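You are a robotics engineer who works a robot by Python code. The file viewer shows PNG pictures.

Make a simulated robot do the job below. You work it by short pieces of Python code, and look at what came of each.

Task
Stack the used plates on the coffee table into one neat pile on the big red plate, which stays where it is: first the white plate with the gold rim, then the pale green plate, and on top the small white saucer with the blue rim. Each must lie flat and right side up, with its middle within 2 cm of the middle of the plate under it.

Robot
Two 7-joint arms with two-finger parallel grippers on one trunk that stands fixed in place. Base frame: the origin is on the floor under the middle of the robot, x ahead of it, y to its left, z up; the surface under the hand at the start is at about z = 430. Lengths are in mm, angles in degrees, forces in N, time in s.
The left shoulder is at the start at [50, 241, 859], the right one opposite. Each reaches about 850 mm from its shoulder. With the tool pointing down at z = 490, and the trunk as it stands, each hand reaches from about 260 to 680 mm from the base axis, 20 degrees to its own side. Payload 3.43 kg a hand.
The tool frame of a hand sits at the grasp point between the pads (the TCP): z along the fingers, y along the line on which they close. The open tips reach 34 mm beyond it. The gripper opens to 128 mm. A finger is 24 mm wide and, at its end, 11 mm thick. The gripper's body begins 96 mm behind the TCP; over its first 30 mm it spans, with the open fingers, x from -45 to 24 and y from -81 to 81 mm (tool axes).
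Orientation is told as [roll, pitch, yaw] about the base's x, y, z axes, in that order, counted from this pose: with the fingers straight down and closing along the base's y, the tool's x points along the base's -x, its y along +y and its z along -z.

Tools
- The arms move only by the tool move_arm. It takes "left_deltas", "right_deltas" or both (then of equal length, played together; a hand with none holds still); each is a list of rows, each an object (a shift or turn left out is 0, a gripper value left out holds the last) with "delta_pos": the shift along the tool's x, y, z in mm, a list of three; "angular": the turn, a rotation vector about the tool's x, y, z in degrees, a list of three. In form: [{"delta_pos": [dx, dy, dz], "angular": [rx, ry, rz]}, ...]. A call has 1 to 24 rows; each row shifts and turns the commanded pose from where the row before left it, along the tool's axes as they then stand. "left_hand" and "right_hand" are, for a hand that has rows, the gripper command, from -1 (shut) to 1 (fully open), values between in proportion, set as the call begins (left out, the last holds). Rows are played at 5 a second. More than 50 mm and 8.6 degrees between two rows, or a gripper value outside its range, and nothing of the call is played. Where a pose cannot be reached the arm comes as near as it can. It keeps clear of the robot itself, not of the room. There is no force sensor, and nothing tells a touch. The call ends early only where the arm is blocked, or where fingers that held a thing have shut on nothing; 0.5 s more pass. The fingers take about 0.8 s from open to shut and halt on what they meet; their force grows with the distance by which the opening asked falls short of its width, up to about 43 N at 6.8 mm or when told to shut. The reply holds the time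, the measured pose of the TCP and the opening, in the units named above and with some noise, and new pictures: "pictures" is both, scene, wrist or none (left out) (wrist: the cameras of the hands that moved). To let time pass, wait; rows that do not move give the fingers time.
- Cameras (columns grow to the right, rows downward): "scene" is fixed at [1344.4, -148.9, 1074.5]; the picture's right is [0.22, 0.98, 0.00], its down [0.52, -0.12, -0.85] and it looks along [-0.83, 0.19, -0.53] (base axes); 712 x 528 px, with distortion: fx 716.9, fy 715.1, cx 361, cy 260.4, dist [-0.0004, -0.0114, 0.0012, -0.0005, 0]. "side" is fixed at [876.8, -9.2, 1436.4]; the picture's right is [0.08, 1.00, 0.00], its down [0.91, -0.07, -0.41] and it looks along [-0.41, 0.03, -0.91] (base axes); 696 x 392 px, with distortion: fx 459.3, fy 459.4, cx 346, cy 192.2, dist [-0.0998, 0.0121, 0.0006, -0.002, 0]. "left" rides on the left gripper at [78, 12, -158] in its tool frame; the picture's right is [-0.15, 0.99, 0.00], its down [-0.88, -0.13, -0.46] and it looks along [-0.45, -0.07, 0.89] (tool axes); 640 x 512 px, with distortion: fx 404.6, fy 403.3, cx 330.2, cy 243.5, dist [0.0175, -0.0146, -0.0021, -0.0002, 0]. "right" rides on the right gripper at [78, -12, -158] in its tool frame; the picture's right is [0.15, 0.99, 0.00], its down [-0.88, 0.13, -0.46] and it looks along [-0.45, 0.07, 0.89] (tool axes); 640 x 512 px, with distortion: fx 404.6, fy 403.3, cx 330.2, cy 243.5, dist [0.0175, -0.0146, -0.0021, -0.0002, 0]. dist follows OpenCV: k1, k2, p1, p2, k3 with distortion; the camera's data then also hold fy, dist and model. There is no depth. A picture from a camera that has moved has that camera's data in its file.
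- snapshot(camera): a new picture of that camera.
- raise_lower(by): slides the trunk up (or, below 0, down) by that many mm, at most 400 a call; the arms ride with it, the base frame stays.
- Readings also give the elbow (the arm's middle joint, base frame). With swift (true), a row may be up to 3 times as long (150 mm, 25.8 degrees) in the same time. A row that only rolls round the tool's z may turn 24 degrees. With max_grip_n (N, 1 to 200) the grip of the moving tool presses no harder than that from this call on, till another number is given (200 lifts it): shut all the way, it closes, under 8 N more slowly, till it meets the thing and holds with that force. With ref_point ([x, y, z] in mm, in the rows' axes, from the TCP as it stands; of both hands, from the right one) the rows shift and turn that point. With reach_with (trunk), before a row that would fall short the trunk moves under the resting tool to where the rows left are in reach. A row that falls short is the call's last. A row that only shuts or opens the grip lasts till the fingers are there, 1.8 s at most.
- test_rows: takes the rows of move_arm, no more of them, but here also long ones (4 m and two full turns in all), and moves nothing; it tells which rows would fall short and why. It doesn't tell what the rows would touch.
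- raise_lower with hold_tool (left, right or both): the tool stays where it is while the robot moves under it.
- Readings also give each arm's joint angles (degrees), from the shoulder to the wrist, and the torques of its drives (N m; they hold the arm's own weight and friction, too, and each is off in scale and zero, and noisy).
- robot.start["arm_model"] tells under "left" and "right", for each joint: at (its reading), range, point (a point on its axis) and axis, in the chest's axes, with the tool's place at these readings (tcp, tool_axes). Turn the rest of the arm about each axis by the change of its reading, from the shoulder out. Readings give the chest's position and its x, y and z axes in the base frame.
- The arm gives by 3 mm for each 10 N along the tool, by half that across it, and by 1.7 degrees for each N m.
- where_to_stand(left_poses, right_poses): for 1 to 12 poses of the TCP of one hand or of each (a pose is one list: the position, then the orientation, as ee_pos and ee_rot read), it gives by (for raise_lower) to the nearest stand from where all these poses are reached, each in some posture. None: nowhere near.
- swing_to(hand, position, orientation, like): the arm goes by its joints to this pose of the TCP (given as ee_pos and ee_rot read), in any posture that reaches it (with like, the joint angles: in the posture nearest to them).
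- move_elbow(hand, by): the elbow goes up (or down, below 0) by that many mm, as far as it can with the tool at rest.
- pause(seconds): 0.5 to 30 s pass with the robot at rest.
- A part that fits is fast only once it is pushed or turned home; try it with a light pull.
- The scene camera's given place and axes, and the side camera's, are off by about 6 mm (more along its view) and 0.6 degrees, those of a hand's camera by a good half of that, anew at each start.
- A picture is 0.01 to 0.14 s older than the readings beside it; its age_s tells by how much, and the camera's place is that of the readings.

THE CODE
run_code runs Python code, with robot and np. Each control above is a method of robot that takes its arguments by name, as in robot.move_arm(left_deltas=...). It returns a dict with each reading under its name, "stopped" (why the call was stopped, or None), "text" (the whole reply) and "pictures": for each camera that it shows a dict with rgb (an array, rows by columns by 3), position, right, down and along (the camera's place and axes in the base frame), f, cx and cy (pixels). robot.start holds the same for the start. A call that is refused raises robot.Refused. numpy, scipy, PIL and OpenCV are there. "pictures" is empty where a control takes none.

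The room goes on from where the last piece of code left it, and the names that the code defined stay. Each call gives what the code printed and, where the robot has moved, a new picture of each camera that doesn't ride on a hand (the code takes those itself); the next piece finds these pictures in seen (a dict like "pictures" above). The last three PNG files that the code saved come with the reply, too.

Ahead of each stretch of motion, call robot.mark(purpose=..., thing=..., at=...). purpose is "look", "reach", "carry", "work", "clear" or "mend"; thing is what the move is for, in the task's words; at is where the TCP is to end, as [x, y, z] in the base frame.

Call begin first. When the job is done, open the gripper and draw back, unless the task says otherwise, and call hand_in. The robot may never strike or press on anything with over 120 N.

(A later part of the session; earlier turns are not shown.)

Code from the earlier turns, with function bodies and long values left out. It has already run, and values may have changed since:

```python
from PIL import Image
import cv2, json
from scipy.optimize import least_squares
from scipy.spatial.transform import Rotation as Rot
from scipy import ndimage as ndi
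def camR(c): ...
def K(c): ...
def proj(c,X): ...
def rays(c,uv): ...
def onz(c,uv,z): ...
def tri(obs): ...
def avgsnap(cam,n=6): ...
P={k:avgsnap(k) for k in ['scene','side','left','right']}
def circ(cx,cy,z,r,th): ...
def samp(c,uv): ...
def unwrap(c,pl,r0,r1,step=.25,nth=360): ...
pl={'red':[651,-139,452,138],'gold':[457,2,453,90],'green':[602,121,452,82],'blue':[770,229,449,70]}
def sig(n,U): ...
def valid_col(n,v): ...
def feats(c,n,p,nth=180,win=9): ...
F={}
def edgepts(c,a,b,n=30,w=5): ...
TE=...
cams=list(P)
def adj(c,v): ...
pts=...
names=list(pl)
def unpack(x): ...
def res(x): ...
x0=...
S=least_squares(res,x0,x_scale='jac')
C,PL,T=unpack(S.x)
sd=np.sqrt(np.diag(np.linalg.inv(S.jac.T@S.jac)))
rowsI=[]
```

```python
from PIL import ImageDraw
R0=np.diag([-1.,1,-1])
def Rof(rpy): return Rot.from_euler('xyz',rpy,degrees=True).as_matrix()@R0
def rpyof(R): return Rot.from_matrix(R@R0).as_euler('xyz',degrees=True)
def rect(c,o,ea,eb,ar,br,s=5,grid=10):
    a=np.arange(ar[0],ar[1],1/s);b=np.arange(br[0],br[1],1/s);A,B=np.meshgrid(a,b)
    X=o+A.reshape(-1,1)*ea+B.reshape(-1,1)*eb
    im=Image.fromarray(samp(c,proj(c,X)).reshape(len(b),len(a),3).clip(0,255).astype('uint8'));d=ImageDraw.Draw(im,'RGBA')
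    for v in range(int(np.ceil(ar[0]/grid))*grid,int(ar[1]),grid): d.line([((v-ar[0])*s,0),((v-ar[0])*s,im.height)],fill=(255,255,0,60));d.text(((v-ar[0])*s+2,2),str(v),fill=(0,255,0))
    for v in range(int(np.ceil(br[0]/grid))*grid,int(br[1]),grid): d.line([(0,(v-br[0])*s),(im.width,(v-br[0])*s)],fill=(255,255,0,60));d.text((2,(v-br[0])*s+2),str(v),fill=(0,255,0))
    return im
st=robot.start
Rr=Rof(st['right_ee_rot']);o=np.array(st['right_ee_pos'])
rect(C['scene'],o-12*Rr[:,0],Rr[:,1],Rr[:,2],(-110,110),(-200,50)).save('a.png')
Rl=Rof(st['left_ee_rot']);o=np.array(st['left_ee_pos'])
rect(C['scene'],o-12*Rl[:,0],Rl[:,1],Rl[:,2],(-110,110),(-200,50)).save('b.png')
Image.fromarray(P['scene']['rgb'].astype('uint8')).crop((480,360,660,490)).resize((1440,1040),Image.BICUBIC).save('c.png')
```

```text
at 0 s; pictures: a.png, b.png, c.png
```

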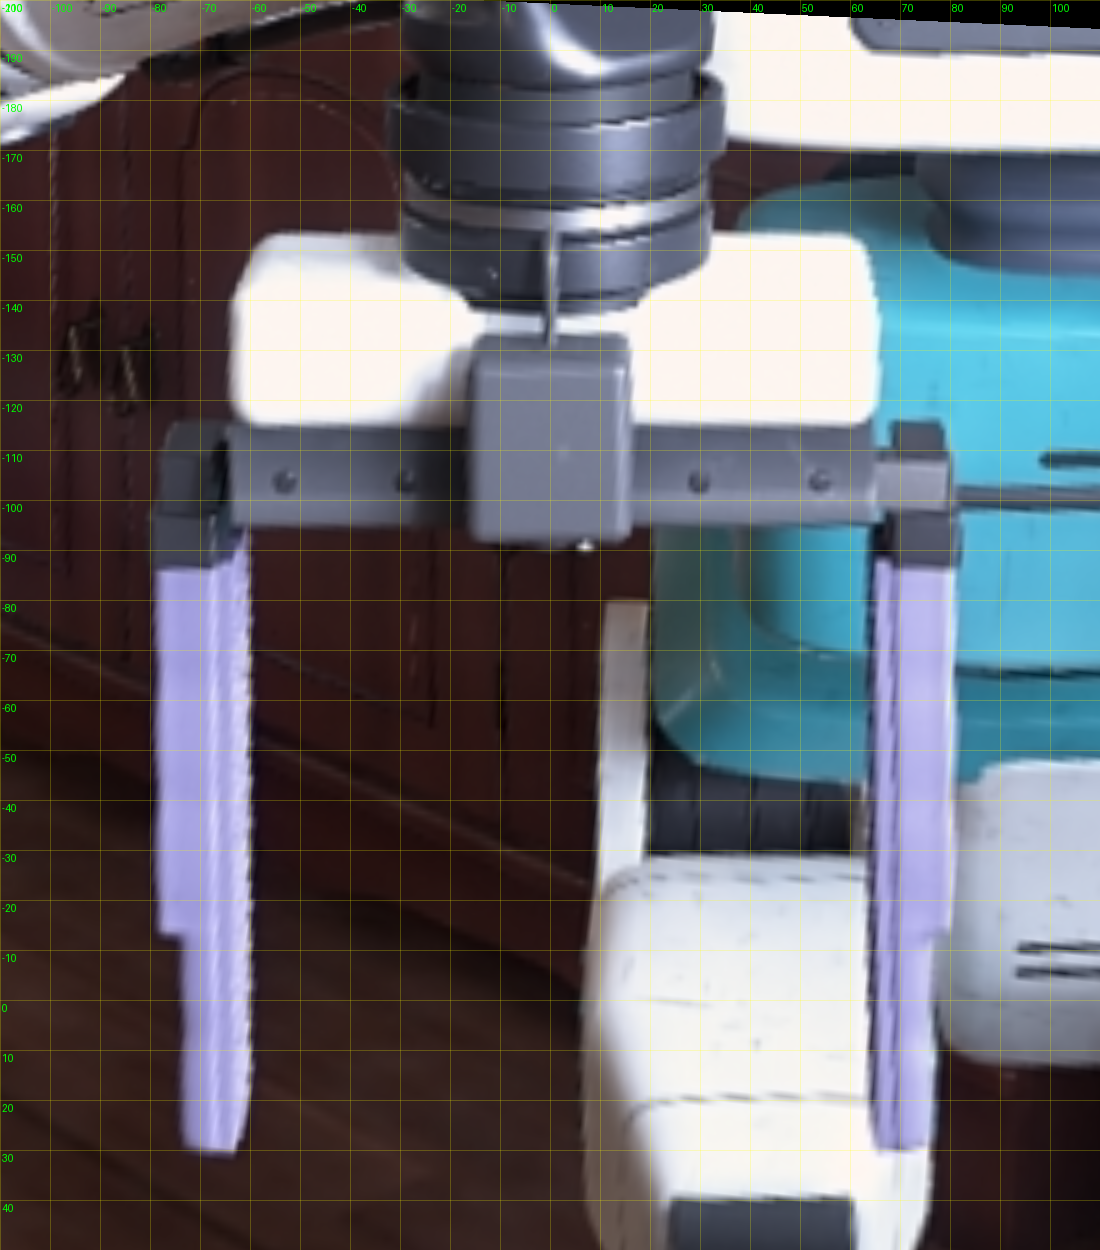

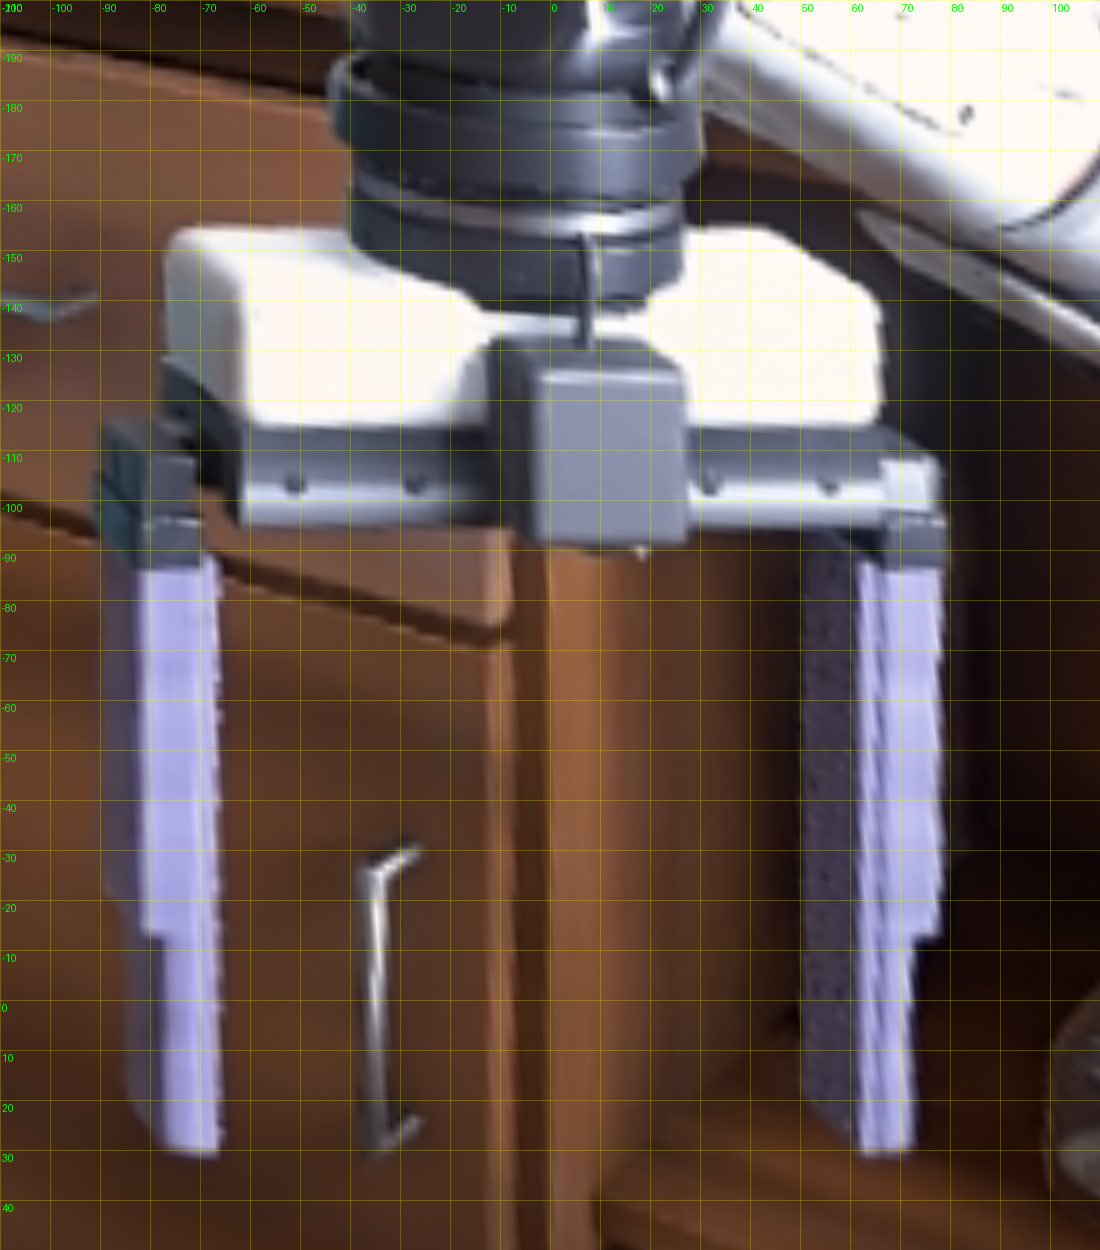

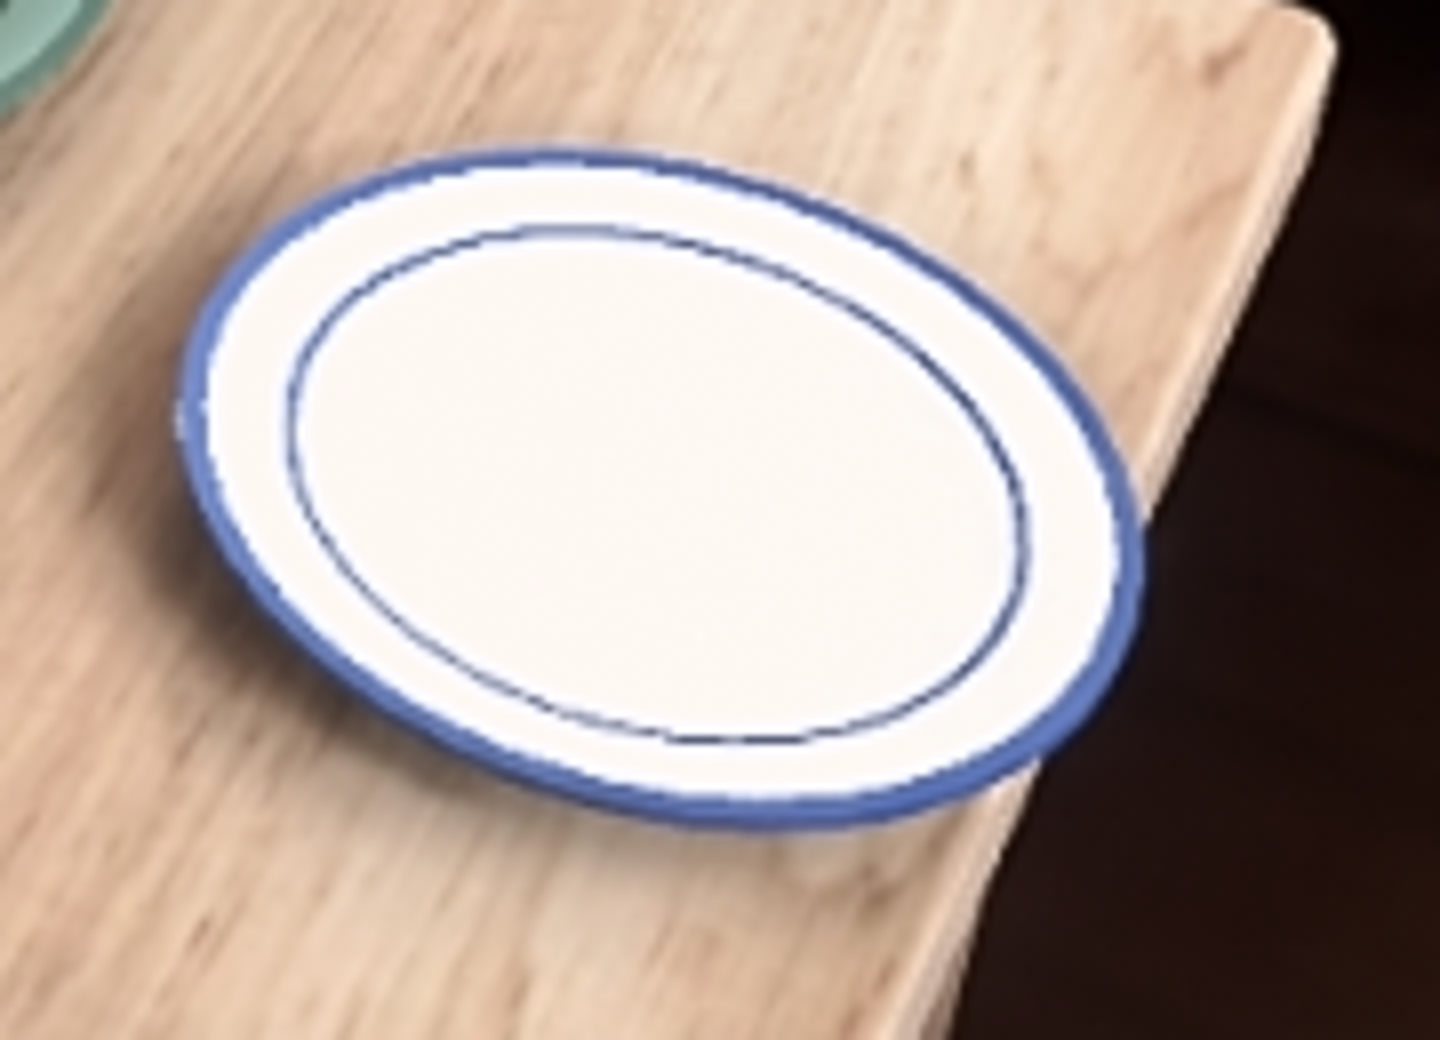

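```python
print('knee R',tri([(C['scene'],(237,258)),(C['side'],(286,126))]))
print('knee L',tri([(C['scene'],(371,243)),(C['side'],(379,120))]))
s=[robot.snapshot(camera='right') for i in range(4)]
print(s[0].keys()); print([x.get('right_ee_pos') for x in s],[x.get('left_ee_pos') for x in s])
def side_R(hand,yaw,alpha):
    a=np.radians(alpha);y=np.radians(yaw);h=np.array([np.cos(y),np.sin(y),0]);up=np.array([0,0,1.])
    z=h*np.cos(a)-up*np.sin(a);n=h*np.sin(a)+up*np.cos(a)
    yy=n if hand=='right' else -n
    return np.c_[np.cross(yy,z),yy,z]
def upv(hand,R): return R[:,1] if hand=='right' else -R[:,1]
def pose_tip(hand,tip,yaw,alpha,w):
    "TCP pose that puts the front edge of the lower pad at tip, with opening w"
    R=side_R(hand,yaw,alpha); return np.array(tip,float)-34*R[:,2]+upv(hand,R)*w/2,R
def hv(yaw): return np.array([np.cos(np.radians(yaw)),np.sin(np.radians(yaw)),0])
CMD={h:(np.array(st[h+'_ee_pos'],float),Rof([0,0,0])) for h in('left','right')}
def torows(start,poses):
    p,R=start;rows=[]
    for q,Q in poses:
        rows.append({'delta_pos':(R.T@(q-p)).tolist(),'angular':np.degrees(Rot.from_matrix(R.T@Q).as_rotvec()).tolist()});p,R=q,Q
    return rows
from scipy.spatial.transform import Slerp
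def path(start,wps,v=40,w=7.5,smooth=1.0,ease=.6,n=None):
    "rounded path through the waypoints, easing in and out"
    W=[start]+list(wps);ps=np.array([a for a,b in W]);Rs=Rot.from_matrix([b for a,b in W])
    d=[max(np.linalg.norm(ps[i+1]-ps[i])/v,np.degrees((Rs[i].inv()*Rs[i+1]).magnitude())/w,1e-3) for i in range(len(W)-1)]
    t=np.r_[0,np.cumsum(d)];N=400;tt=np.linspace(0,t[-1],N)
    pp=np.stack([np.interp(tt,t,ps[:,k]) for k in range(3)],1);q=Slerp(t,Rs)(tt).as_quat()
    for i in range(1,N):
        if q[i]@q[i-1]<0:q[i]*=-1
    if len(wps)>1 and smooth>0:
        A=np.c_[pp,q];E=np.r_[2*A[0]-A[:0:-1],A,2*A[-1]-A[-2::-1]]
        A=ndi.gaussian_filter1d(E,smooth*.5/t[-1]*N,axis=0)[N-1:2*N-1];pp,q=A[:,:3],A[:,3:]
    n=n or int(np.ceil(t[-1]+1.6))
    sp=np.ones(n)
    if n>=5: sp[0]=.5;sp[1]=.9;sp[-1]=.3;sp[-2]=.7
    elif n>=3: sp[0]=.7;sp[-1]=.5
    u=np.cumsum(sp)/sp.sum()*t[-1];out=[]
    for x in u:
        out.append((np.array([np.interp(x,tt,pp[:,k]) for k in range(3)]),Rot.from_quat([np.interp(x,tt,q[:,k]) for k in range(4)]).as_matrix()))
    out[-1]=wps[-1];return out
ZT=433.0
def cen(n,z=0): return np.array([PL[n][0],PL[n][1],ZT+z])
for yaw in(45,60):
    pre=pose_tip('right',cen('gold',22)-hv(yaw)*105,yaw,20,20)
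    gr=pose_tip('right',cen('gold',12)-hv(yaw)*74,yaw,20,20)
    pc=pose_tip('right',cen('red',23)-hv(45)*74,45,20,20)
    ps=path(CMD['right'],[(pre[0]+[-15,-15,50],pre[1]),pre])+[gr,(gr[0]+[0,0,50],gr[1]),(pc[0]+[0,0,40],pc[1]),pc]
    print(yaw,len(ps),robot.test_rows(right_deltas=torows(CMD['right'],ps))['text'])
for yaw in(-45,-30):
    pre=pose_tip('left',cen('green',22)-hv(yaw)*100,yaw,21,20)
    gr=pose_tip('left',cen('green',12)-hv(yaw)*68,yaw,21,20)
    pc=pose_tip('left',cen('red',35)-hv(yaw)*68,yaw,21,20)
    ps=path(CMD['left'],[(pre[0]+[-15,15,50],pre[1]),pre])+[gr,(gr[0]+[0,0,50],gr[1]),(pc[0]+[0,0,40],pc[1]),pc]
    print(yaw,len(ps),robot.test_rows(left_deltas=torows(CMD['left'],ps))['text'])
```

```text
knee R (array([ 178.39, -126.48,  369.64]), [array([1. , 0.1]), array([-0.7, -0.1])])
knee L (array([179.82, 130.74, 369.63]), [array([1. , 0.1]), array([-0.7, -0.1])])
dict_keys(['stopped', 'text', 'taken', 'pictures'])
[None, None, None, None] [None, None, None, None]
45 18 right hand would fall short: row 13, 14, 15 (row 13: the arm would meet the robot's body; short by 8.0 mm and 0.0 degrees; another posture of the arm reaches the last pose; with reach_with the robot looks for a place from which the rows are in reach)
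60 18 every row is in reach
-45 18 every row is in reach
-30 19 every row is in reach
at 0 s; pictures: scene, side
```

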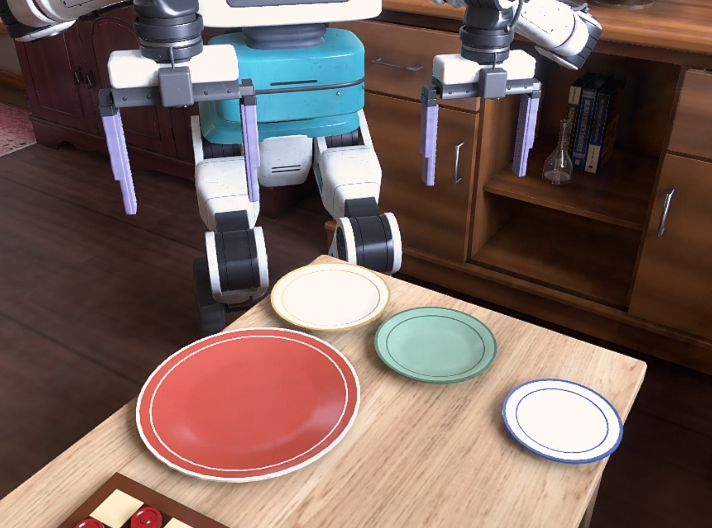

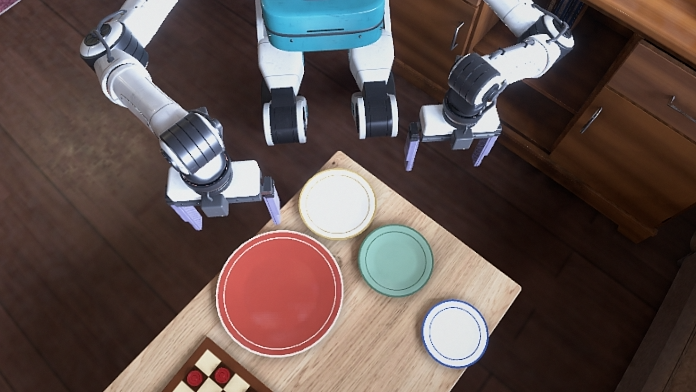

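```python
def hand_pts(w):
    g=lambda xs,ys,zs:np.array(np.meshgrid(xs,ys,zs)).reshape(3,-1).T
    return {'tip':g([-12,0,12],[-w/2-11,-w/2,w/2,w/2+11],np.linspace(-12,34,8)),
            'finger':g([-12,0,12],[-w/2-17,w/2+17],np.linspace(-110,-11,12)),
            'body':np.r_[g([-24,0,24],[-66,0,66],[-96,-120,-150]),g([-45],[-17,17],[-96,-140]),g([60,95],[-30,30],[-140,-175])]}
RAD={'red':138.3,'gold':90.7,'green':83.7,'blue':71.}
WORLD={n:[PL[n][0],PL[n][1],ZT] for n in PL}
def top_h(n,r):
    p=PL[n];k=(p[2]-p[4])/(p[3]-p[5]);return np.maximum(10.5,p[2]-T[2]+(r-p[3])*k)
def height(X,skip=()):
    u=(X[:,:2]-T[:2])@hv(45)[:2];v=(X[:,:2]-T[:2])@hv(-45)[:2]
    h=np.where((u>-4)&(v>-4)&(u<T[4]+4),ZT,0.)
    for n,c in WORLD.items():
        if n in skip: continue
        r=np.hypot(X[:,0]-c[0],X[:,1]-c[1]);h=np.where(r<RAD[n],np.maximum(h,c[2]+top_h(n,r)),h)
    return h
def clear(poses,w,skip=()):
    return {k:np.round([((X:=p+Q@R.T)[:,2]-height(X,skip)).min() for p,R in poses],1) for k,Q in hand_pts(w).items()}
LOG=[]
def go(hand,poses,w=None,pic='both',**kw):
    a={hand+'_deltas':torows(CMD[hand],poses)}
    if w is not None:a[hand+'_hand']=-1+2*w/128
    r=robot.move_arm(**a,pictures=pic,**kw);CMD[hand]=poses[-1];LOG.append(r);rep(hand,r);return r
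def rep(hand,r):
    p=np.array(r[hand+'_ee_pos']);R=Rof(r[hand+'_ee_rot'])
    print(hand,'t',r['clock'],'stopped',r['stopped'],'pos',p,'err',p-CMD[hand][0],'rot err',np.degrees(Rot.from_matrix(R@CMD[hand][1].T).as_rotvec()),'open',r[hand+'_opening'])
    print('  q',r[hand+'_joint angles'],'tau',r[hand+'_joint torques'],'elbow',r[hand+'_elbow'],'chest',r['chest position'])
def sv(c,name,box=None,s=2):
    im=Image.fromarray(np.clip(c['rgb'],0,255).astype('uint8'))
    if box: im=im.crop(box)
    im.resize((int(im.width*s),int(im.height*s)),Image.BICUBIC).save(name)
YG=65
pre=pose_tip('right',cen('gold',20)-hv(YG)*103,YG,20,20)
ps=path(CMD['right'],[(pre[0]-hv(YG)*25+[0,0,35],pre[1]),pre])
print(len(ps),clear(ps,20));t=robot.test_rows(right_deltas=torows(CMD['right'],ps))['text'];print(t)
if 'every row' in t:
    robot.mark(purpose='reach',thing='white plate with the gold rim',at=pre[0].tolist())
    r=go('right',ps,20)
    H=avgsnap('right');Sc=avgsnap('scene');Sd=avgsnap('side')
    sv(H,'a.png')
```

```text
13 {'tip': array([225.6, 202.8, 177.8, 159.1, 151.9, 135.8, 116.8,  98.1,  88.4,  88.3,  67.8,  18.8,   9.7]), 'finger': array([269.1, 244.6, 219.9, 217. , 219.1, 200.5, 182.3, 553.7, 530.4, 507.3, 482.3, 461.7, 452.4]), 'body': array([350.1, 331. , 311. , 280.6, 291.5, 294.2, 611.1, 577. , 542.9, 509.1, 476.3, 454.2, 444.8])}
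every row is in reach
right t 3.2 stopped None pos [ 398.6 -119.5  472.9] err [-0.16  0.68 -1.13] rot err [ 0.13  0.05 -0.2 ] open 20.1
  q [-5.4, 45.2, -27.0, 104.5, -70.1, 34.3, -172.9] tau [5.67, 5.92, 3.46, 5.34, 0.54, -0.2, 0.06] elbow [48.7, -456.2, 633.0] chest [0.0, -0.9, 859.9]
at 3 s; pictures: scene, side, a.png
```

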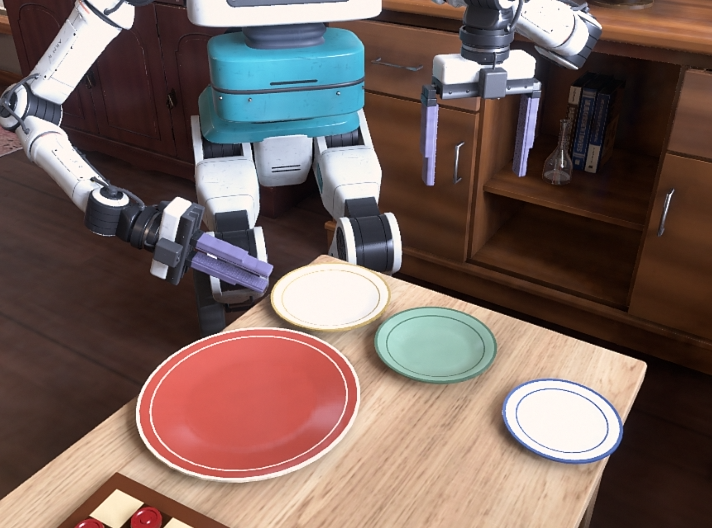

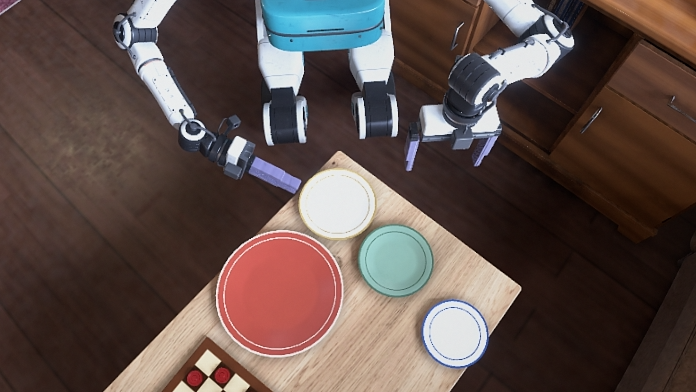

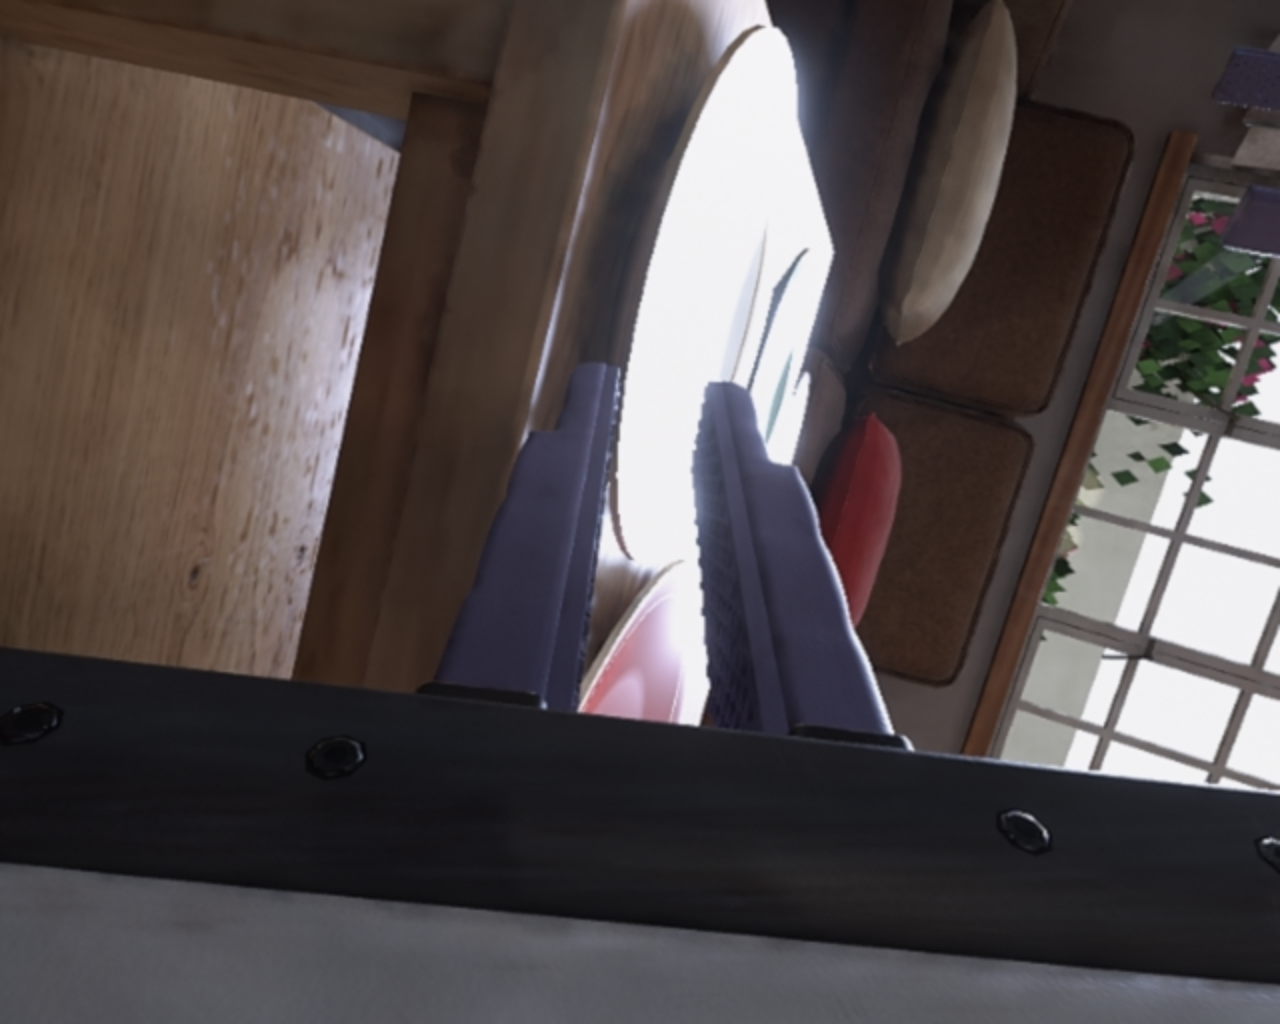

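```python
def fixc(k,c):
    d=dict(C[k]);d['rgb']=c['rgb'];return d
def handc(k,c):
    "apply the mount correction found at the start"
    R0c=camR(P[k]);dp=R0c@(C[k]['position']-P[k]['position']);dR=camR(C[k])@R0c.T
    d=dict(c);R=camR(c);d['position']=c['position']+R.T@dp;d['right'],d['down'],d['along']=dR@R;return d
def over(c,curves,box,s,name,gamma=1,rot=0):
    a=(np.clip(c['rgb'],0,255)/255.)**gamma*255
    im=Image.fromarray(a.astype('uint8')).crop(box);im=im.resize((im.width*s,im.height*s),Image.BICUBIC);d=ImageDraw.Draw(im)
    for X,col in curves:
        uv=(proj(c,X)-box[:2]+.5)*s;d.line([tuple(u) for u in uv],fill=col)
    im.rotate(rot,expand=True).save(name)
def fingers(p,R,w):
    out=[]
    for sg in(-1,1):
        for x in(-12,12):
            Q=np.array([[x,w/2,-60],[x,w/2,34],[x,w/2+11,34],[x,w/2+11,-11],[x,w/2+16,-11],[x,w/2+16,-60]])*[1,sg,1]
            out.append((p+Q@R.T,(255,0,0) if x>0 else (255,128,0)))
    return out
TH=np.linspace(0,2*np.pi,240)
p=np.array(r['right_ee_pos']);R=Rof(r['right_ee_rot'])
Hc=handc('right',H)
print('cam in tool',R.T@(H['position']-p),R.T@(Hc['position']-p))
g=PL['gold']
edgeA=np.array([T[:3]+hv(-45)*s for s in np.linspace(0,400,50)])
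cv=fingers(p,R,20)+[(circ(g[0],g[1],455.7,90.7,TH),(0,255,0)),(circ(g[0],g[1],451.5,90.7,TH),(0,255,255)),(edgeA,(255,255,0))]
over(Hc,cv,(240,0,440,320),5,'a.png',.6,90)
over(Hc,[],(240,0,440,320),5,'b.png',.5,90)
over(fixc('scene',Sc),cv,(190,225,330,340),9,'c.png')
```

```text
cam in tool [  77.74  -11.31 -159.83] [  74.9    -8.87 -156.  ]
at 3 s; pictures: a.png, b.png, c.png
```

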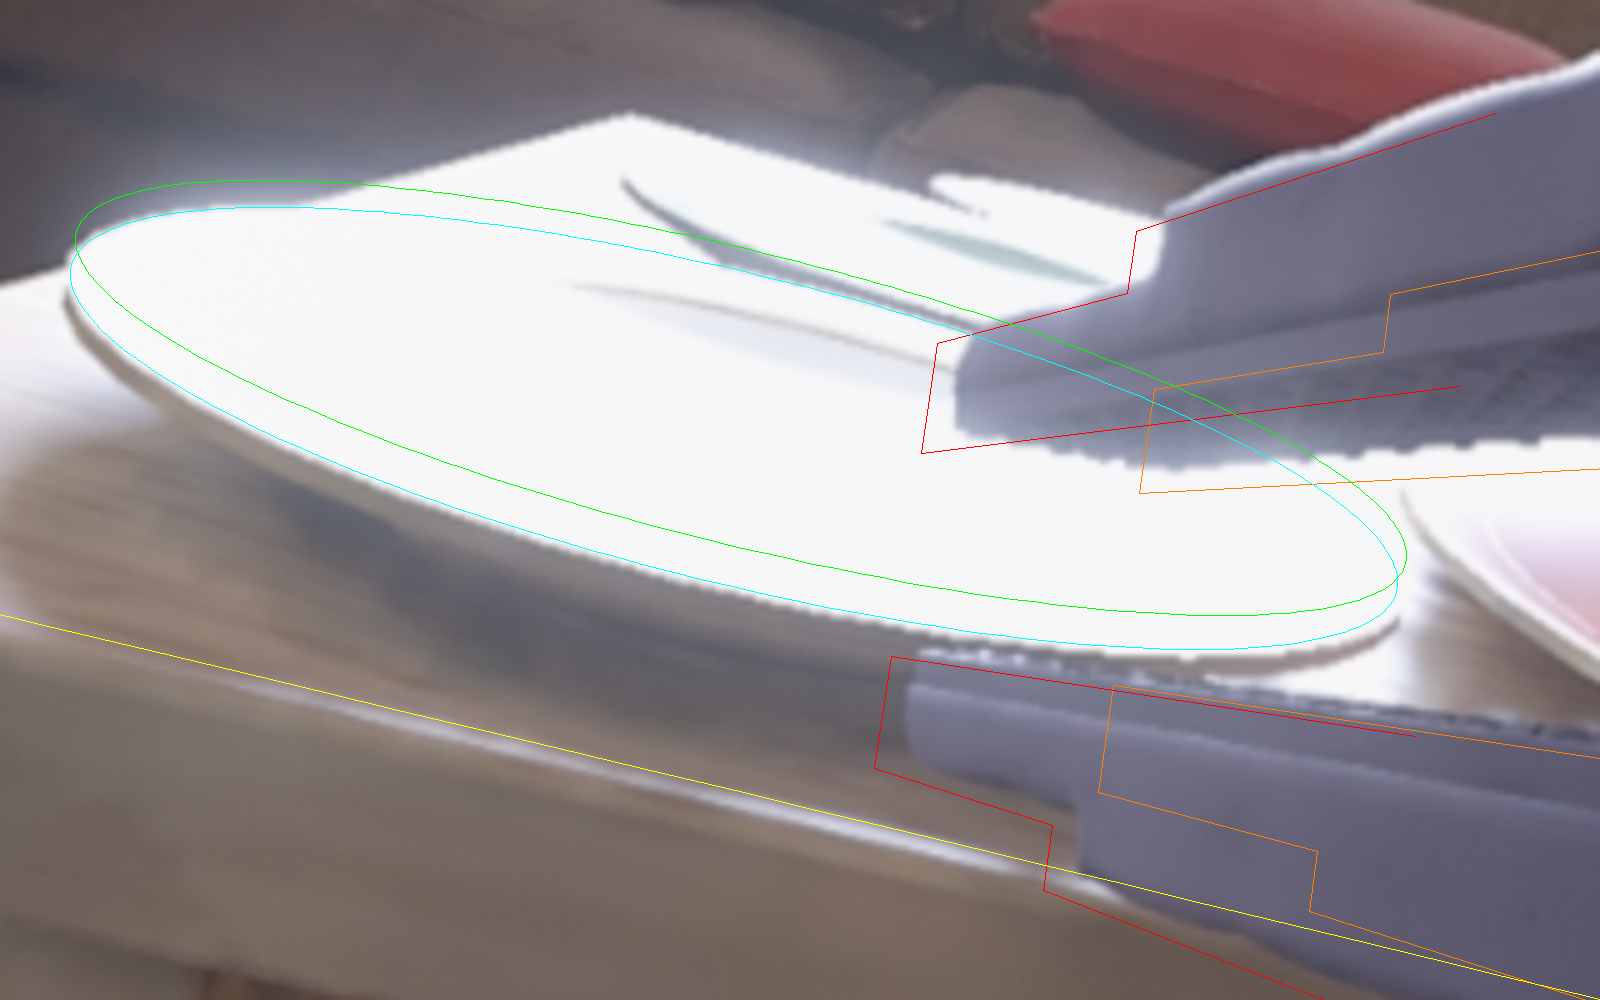

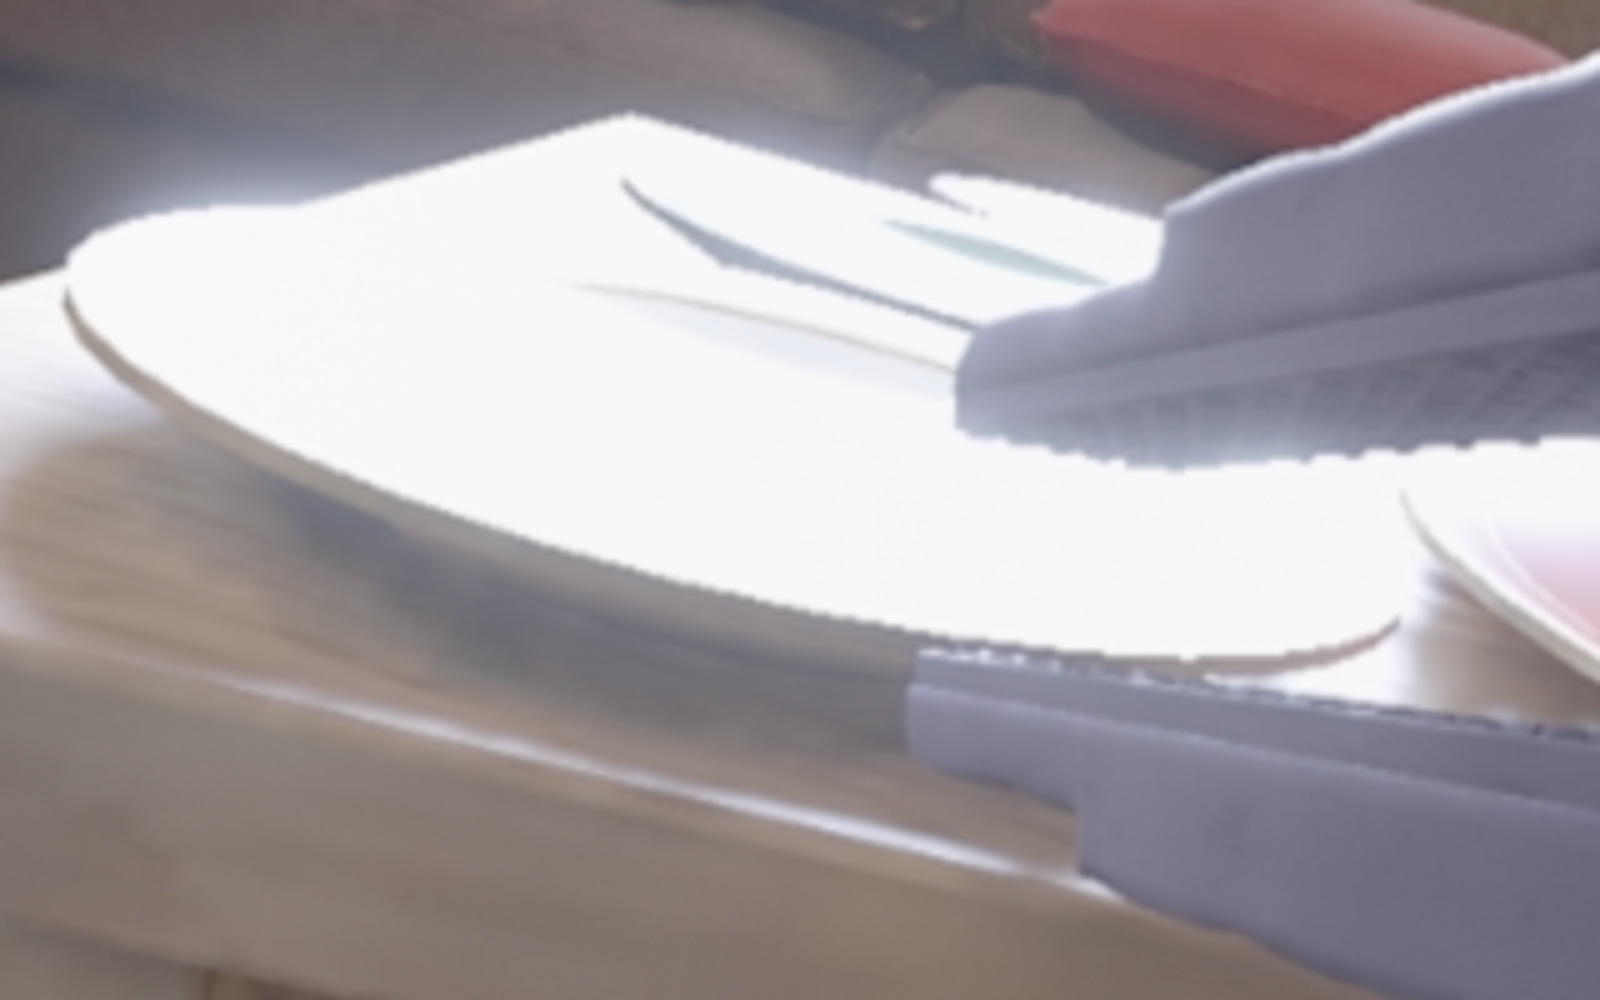

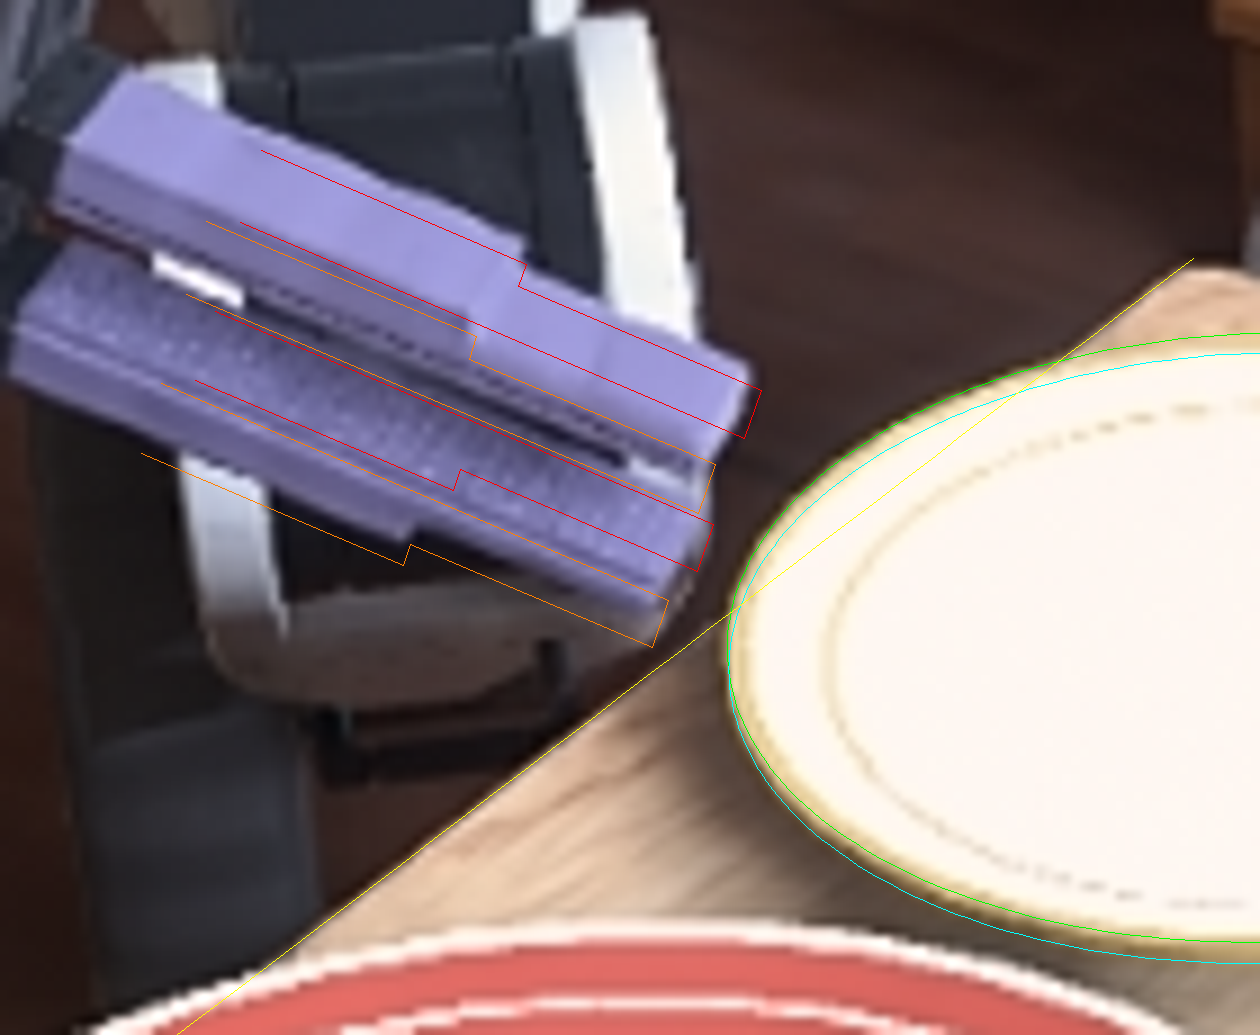

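```python
def ortho(c,x,y,z,n=30):
    A,B=np.meshgrid(np.arange(-n,n,.7),np.arange(-n,n,.7));X=np.c_[x+A.ravel(),y+B.ravel(),np.full(A.size,z)]
    I=samp(c,proj(c,X)).sum(1).reshape(A.shape);I=ndi.gaussian_filter(I,1.2)-ndi.gaussian_filter(I,6);I=I[8:-8,8:-8];return (I-I.mean())/I.std()
zs=np.arange(428,442,.2)
for (x,y),k in [((610,255),'left'),((670,310),'left'),((490,135),'left'),((770,10),'right'),((830,-70),'right'),((830,-140),'right'),((800,40),'right')]:
    o=[]
    for k2 in('scene','side'):
        cc=[(ortho(C[k],x,y,z)*ortho(C[k2],x,y,z)).mean() for z in zs];o+=[k2,round(zs[np.argmax(cc)],1),round(max(cc),2)]
    print(x,y,k,o)
# rim in the hand picture, with a fit of the world offset
def unrot(x,y,box=(240,0,440,320),s=5): return (box[0]+((box[2]-box[0])*s-y)/s-.5,box[1]+x/s-.5)
rim=np.array([unrot(*q) for q in [(68,285),(100,340),(200,408),(400,497),(600,561),(800,608),(900,628),(1200,657),(1300,651),(1390,622),(200,208),(120,228)]])
for nm,c in(('raw',H),('corr',Hc)):
    def f(v):
        uv=proj(c,circ(g[0]+v[0],g[1]+v[1],455.7+v[2],90.7,np.linspace(0,2*np.pi,6000)));return [np.linalg.norm(uv-q,axis=1).min() for q in rim]
    s_=least_squares(f,[.1,.1,-4],diff_step=1e-2);print(nm,s_.x,s_.fun)
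    tipL=[unrot(*q) for q in [(920,651),(958,428)]]
    for uv in tipL:
        d=R.T@rays(c,uv)[0];o=R.T@(c['position']-p);print('  tip',o+d*(34-o[2])/d[2])
over(Hc,[],(270,0,400,200),8,'b.png',.45,90)
```

```text
610 255 left ['scene', np.float64(435.2), np.float64(0.99), 'side', np.float64(435.4), np.float64(0.97)]
670 310 left ['scene', np.float64(435.2), np.float64(0.98), 'side', np.float64(435.2), np.float64(0.96)]
490 135 left ['scene', np.float64(435.2), np.float64(0.11), 'side', np.float64(436.0), np.float64(0.64)]
770 10 right ['scene', np.float64(435.0), np.float64(0.48), 'side', np.float64(435.0), np.float64(0.48)]
830 -70 right ['scene', np.float64(435.2), np.float64(0.47), 'side', np.float64(435.0), np.float64(0.99)]
830 -140 right ['scene', np.float64(435.2), np.float64(0.17), 'side', np.float64(435.0), np.float64(0.56)]
800 40 right ['scene', np.float64(435.0), np.float64(0.37), 'side', np.float64(435.0), np.float64(0.38)]
raw [-7.33 -5.71 -4.95] [0.41 0.17 0.06 0.16 0.15 0.12 0.13 0.16 0.12 0.07 0.93 0.01]
  tip [ 11.68 -11.91  34.  ]
  tip [11.05 10.82 34.  ]
corr [-1.65 -2.81 -3.91] [0.45 0.35 0.26 0.29 0.16 0.24 0.05 0.16 0.15 0.11 0.79 0.26]
  tip [ 9.17 -9.13 34.  ]
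  tip [ 8.62 13.19 34.  ]
at 3 s; pictures: b.png
```

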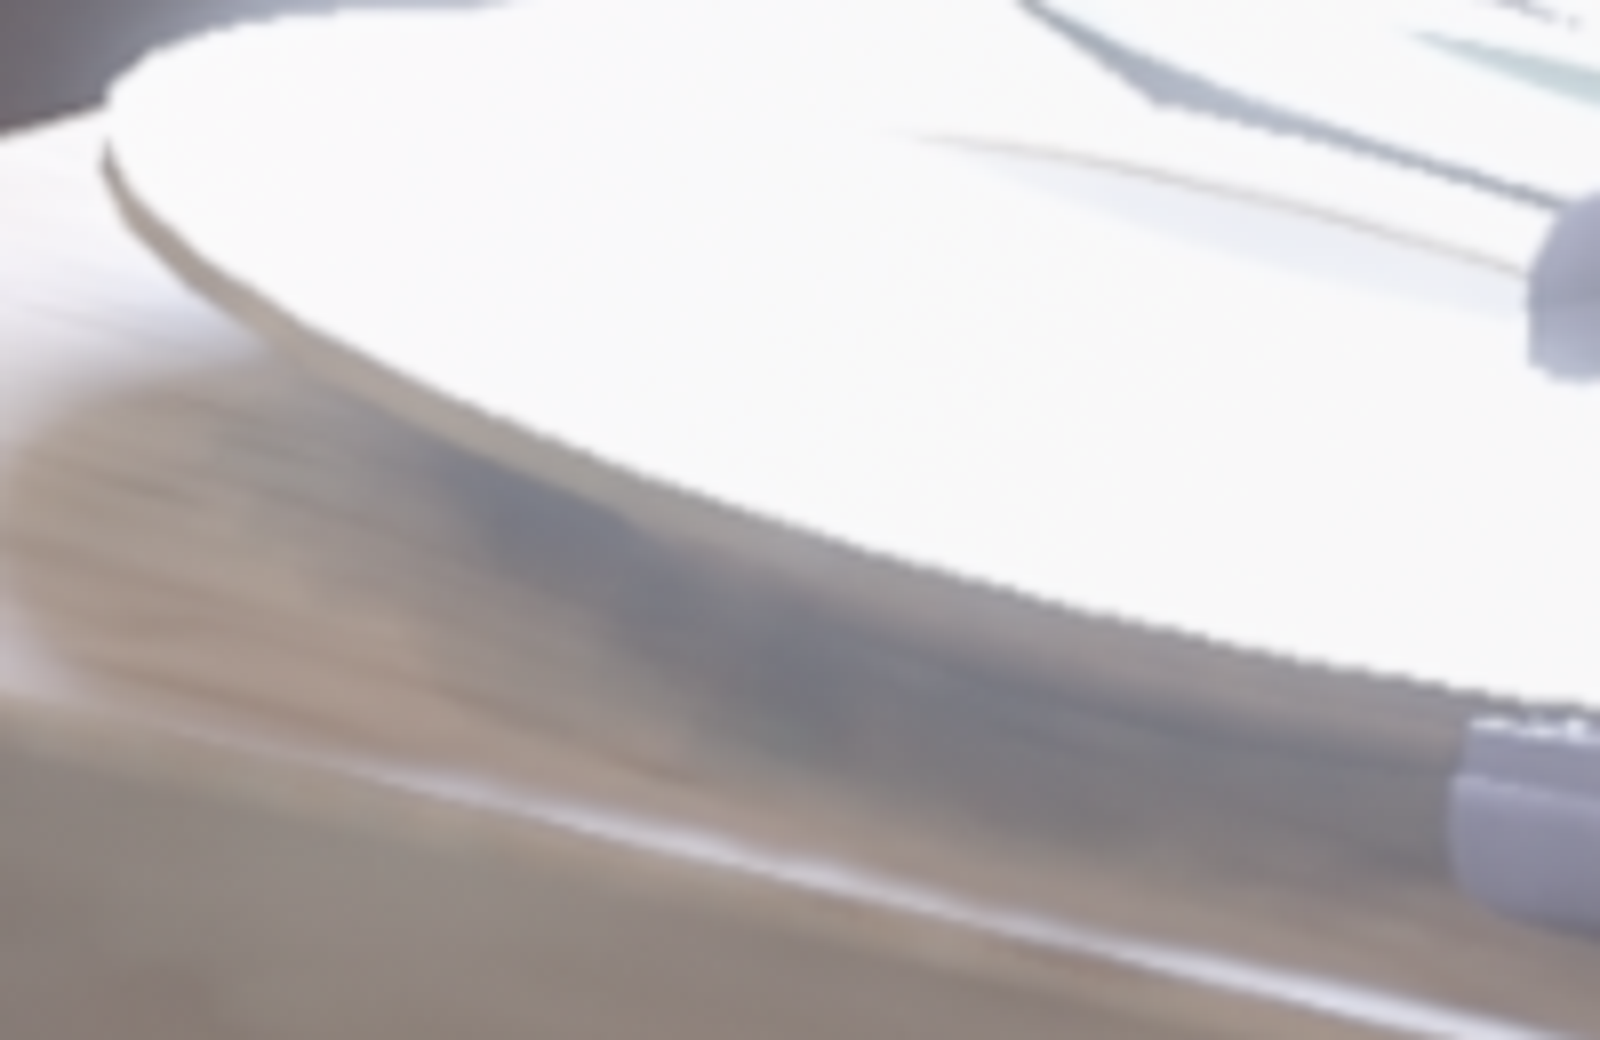

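```python
DZ=-5.15
for k in C: C[k]['position']=C[k]['position']+[0,0,DZ]
for n in PL: PL[n]=PL[n]+[0,0,DZ,0,DZ,0]
T=T.copy();T[2]=430.;ZT=430.
WORLD={n:[PL[n][0],PL[n][1],ZT] for n in PL}
def top_h(n,r):
    p=PL[n];k=(p[2]-p[4])/(p[3]-p[5]);return np.maximum(9,p[2]-ZT+(r-p[3])*k)
w1=pose_tip('right',cen('gold',13)-hv(YG)*95,YG,20,20)
gr=pose_tip('right',cen('gold',11.2)-hv(YG)*75.5,YG,20,20)
ps=path(CMD['right'],[w1,gr],v=9,smooth=.6)
up=(gr[0]+[0,0,45],gr[1]);pc=pose_tip('right',cen('red',60)-hv(55)*74,55,20,4)
t=robot.test_rows(right_deltas=torows(CMD['right'],ps+path(gr,[up,pc])+[(pc[0]-[0,0,35],pc[1])]))['text'];print(len(ps),t)
if 'every row' in t:
    robot.mark(purpose='reach',thing='white plate with the gold rim',at=gr[0].tolist())
    r=go('right',ps)
    H=avgsnap('right',3);over(H,[],(240,0,440,320),5,'a.png',.55,90)
    Sc=fixc('scene',avgsnap('scene',3));g=PL['gold']
    over(Sc,fingers(*gr,20)+[(circ(g[0],g[1],g[2],g[3],TH),(0,255,0))],(220,235,400,345),8,'c.png')
```

```text
6 right hand would fall short: row 16 (row 16: joint 7 at its end (1 is at the shoulder); short by 14.0 mm and 0.0 degrees; another posture of the arm reaches the last pose; with reach_with the robot looks for a place from which the rows are in reach)
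at 3 s; pictures: scene, side
```

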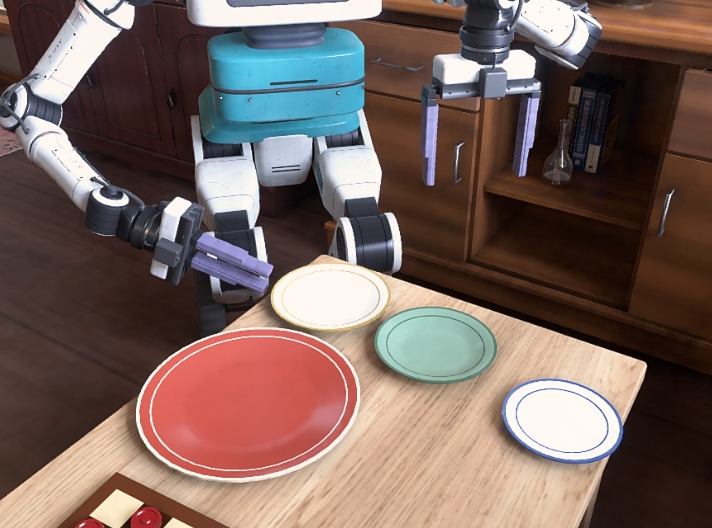

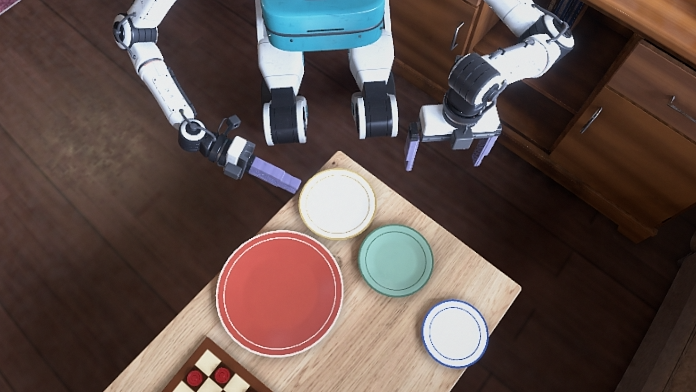

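```python
AM=st['arm_model']
def fk(hand,q):
    m=AM[hand];R=np.eye(3);t=np.zeros(3);pts=[]
    for i in range(7):
        a=np.array(m['axis'][i]);a=a/np.linalg.norm(a);o=np.array(m['point'][i]);pts.append(R@o+t)
        Q=Rot.from_rotvec(a*np.radians(q[i]-m['at'][i])).as_matrix();t=t+R@(o-Q@o);R=R@Q
    ch=np.array([0,0,859.5]);return R@np.array(m['tcp'])+t+ch,R@np.array(m['tool_axes']).T,np.array(pts)+ch
def ik(hand,pose,q0):
    lo,hi=np.array(AM[hand]['range']).T;q0=np.clip(q0,lo+.01,hi-.01)
    def f(q):
        p,R,_=fk(hand,q);return np.r_[p-pose[0],300*Rot.from_matrix(R@pose[1].T).as_rotvec(),.02*(q-q0)]
    s=least_squares(f,q0,bounds=(lo,hi));return s.x,np.linalg.norm(s.fun[:6])
q0=np.array(r['right_joint angles'])
for yw in(55,45,35,25):
    pc=pose_tip('right',cen('red',60)-hv(yw)*74,yw,20,4);lo=(pc[0]-[0,0,42],pc[1]);out=(lo[0]-60*lo[1][:,2],lo[1])
    pp=ps+path(gr,[up,pc,lo])+path(lo,[out])
    print(yw,len(pp),robot.test_rows(right_deltas=torows(CMD['right'],pp))['text'],ik('right',lo,q0))
```

```text
55 20 right hand would fall short: row 15, 16 (row 15: joint 7 at its end (1 is at the shoulder); short by 11.0 mm and 0.0 degrees; another posture of the arm reaches the last pose; with reach_with the robot looks for a place from which the rows are in reach) (array([  19.44,   22.66,   -2.87,   65.54,  -89.95,   61.5 , -172.  ]), np.float64(13.688476048080013))
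45 19 every row is in reach (array([  14.54,   36.16,  -25.06,   76.35,  -69.52,   33.41, -170.35]), np.float64(0.006150042254800471))
35 19 every row is in reach (array([   8.94,   37.65,  -28.8 ,   87.6 ,  -88.45,   16.14, -147.33]), np.float64(0.02237463525348175))
25 20 every row is in reach (array([  -2.95,   10.41,   -3.01,   95.13, -126.96,   29.89, -136.3 ]), np.float64(0.02518660664050948))
at 3 s; pictures: scene, side
```

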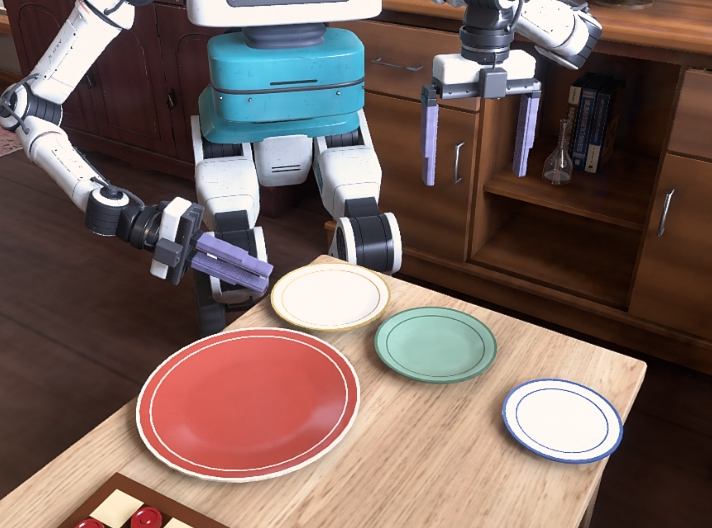

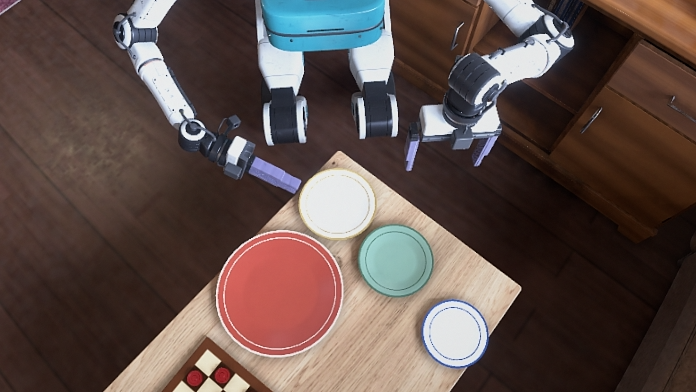

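```python
robot.mark(purpose='reach',thing='white plate with the gold rim',at=gr[0].tolist())
r=go('right',ps)
H=avgsnap('right',3);over(H,[],(240,0,440,320),5,'a.png',.55,90)
Sc=fixc('scene',avgsnap('scene',3));g=PL['gold']
over(Sc,fingers(*gr,20)+[(circ(g[0],g[1],g[2],g[3],TH),(0,255,0))],(220,235,400,345),8,'c.png')
```

```text
right t 4.9 stopped None pos [409.4 -94.3 463. ] err [-0.99  0.96  0.77] rot err [ 0.09 -0.04 -0.2 ] open 20.1
  q [-1.6, 40.7, -30.2, 101.6, -75.3, 33.8, -170.1] tau [6.37, 3.82, 3.66, 5.14, 0.69, -0.08, -0.03] elbow [59.9, -438.6, 616.0] chest [0.3, -0.3, 859.4]
at 5 s; pictures: scene, side, a.png, c.png
```

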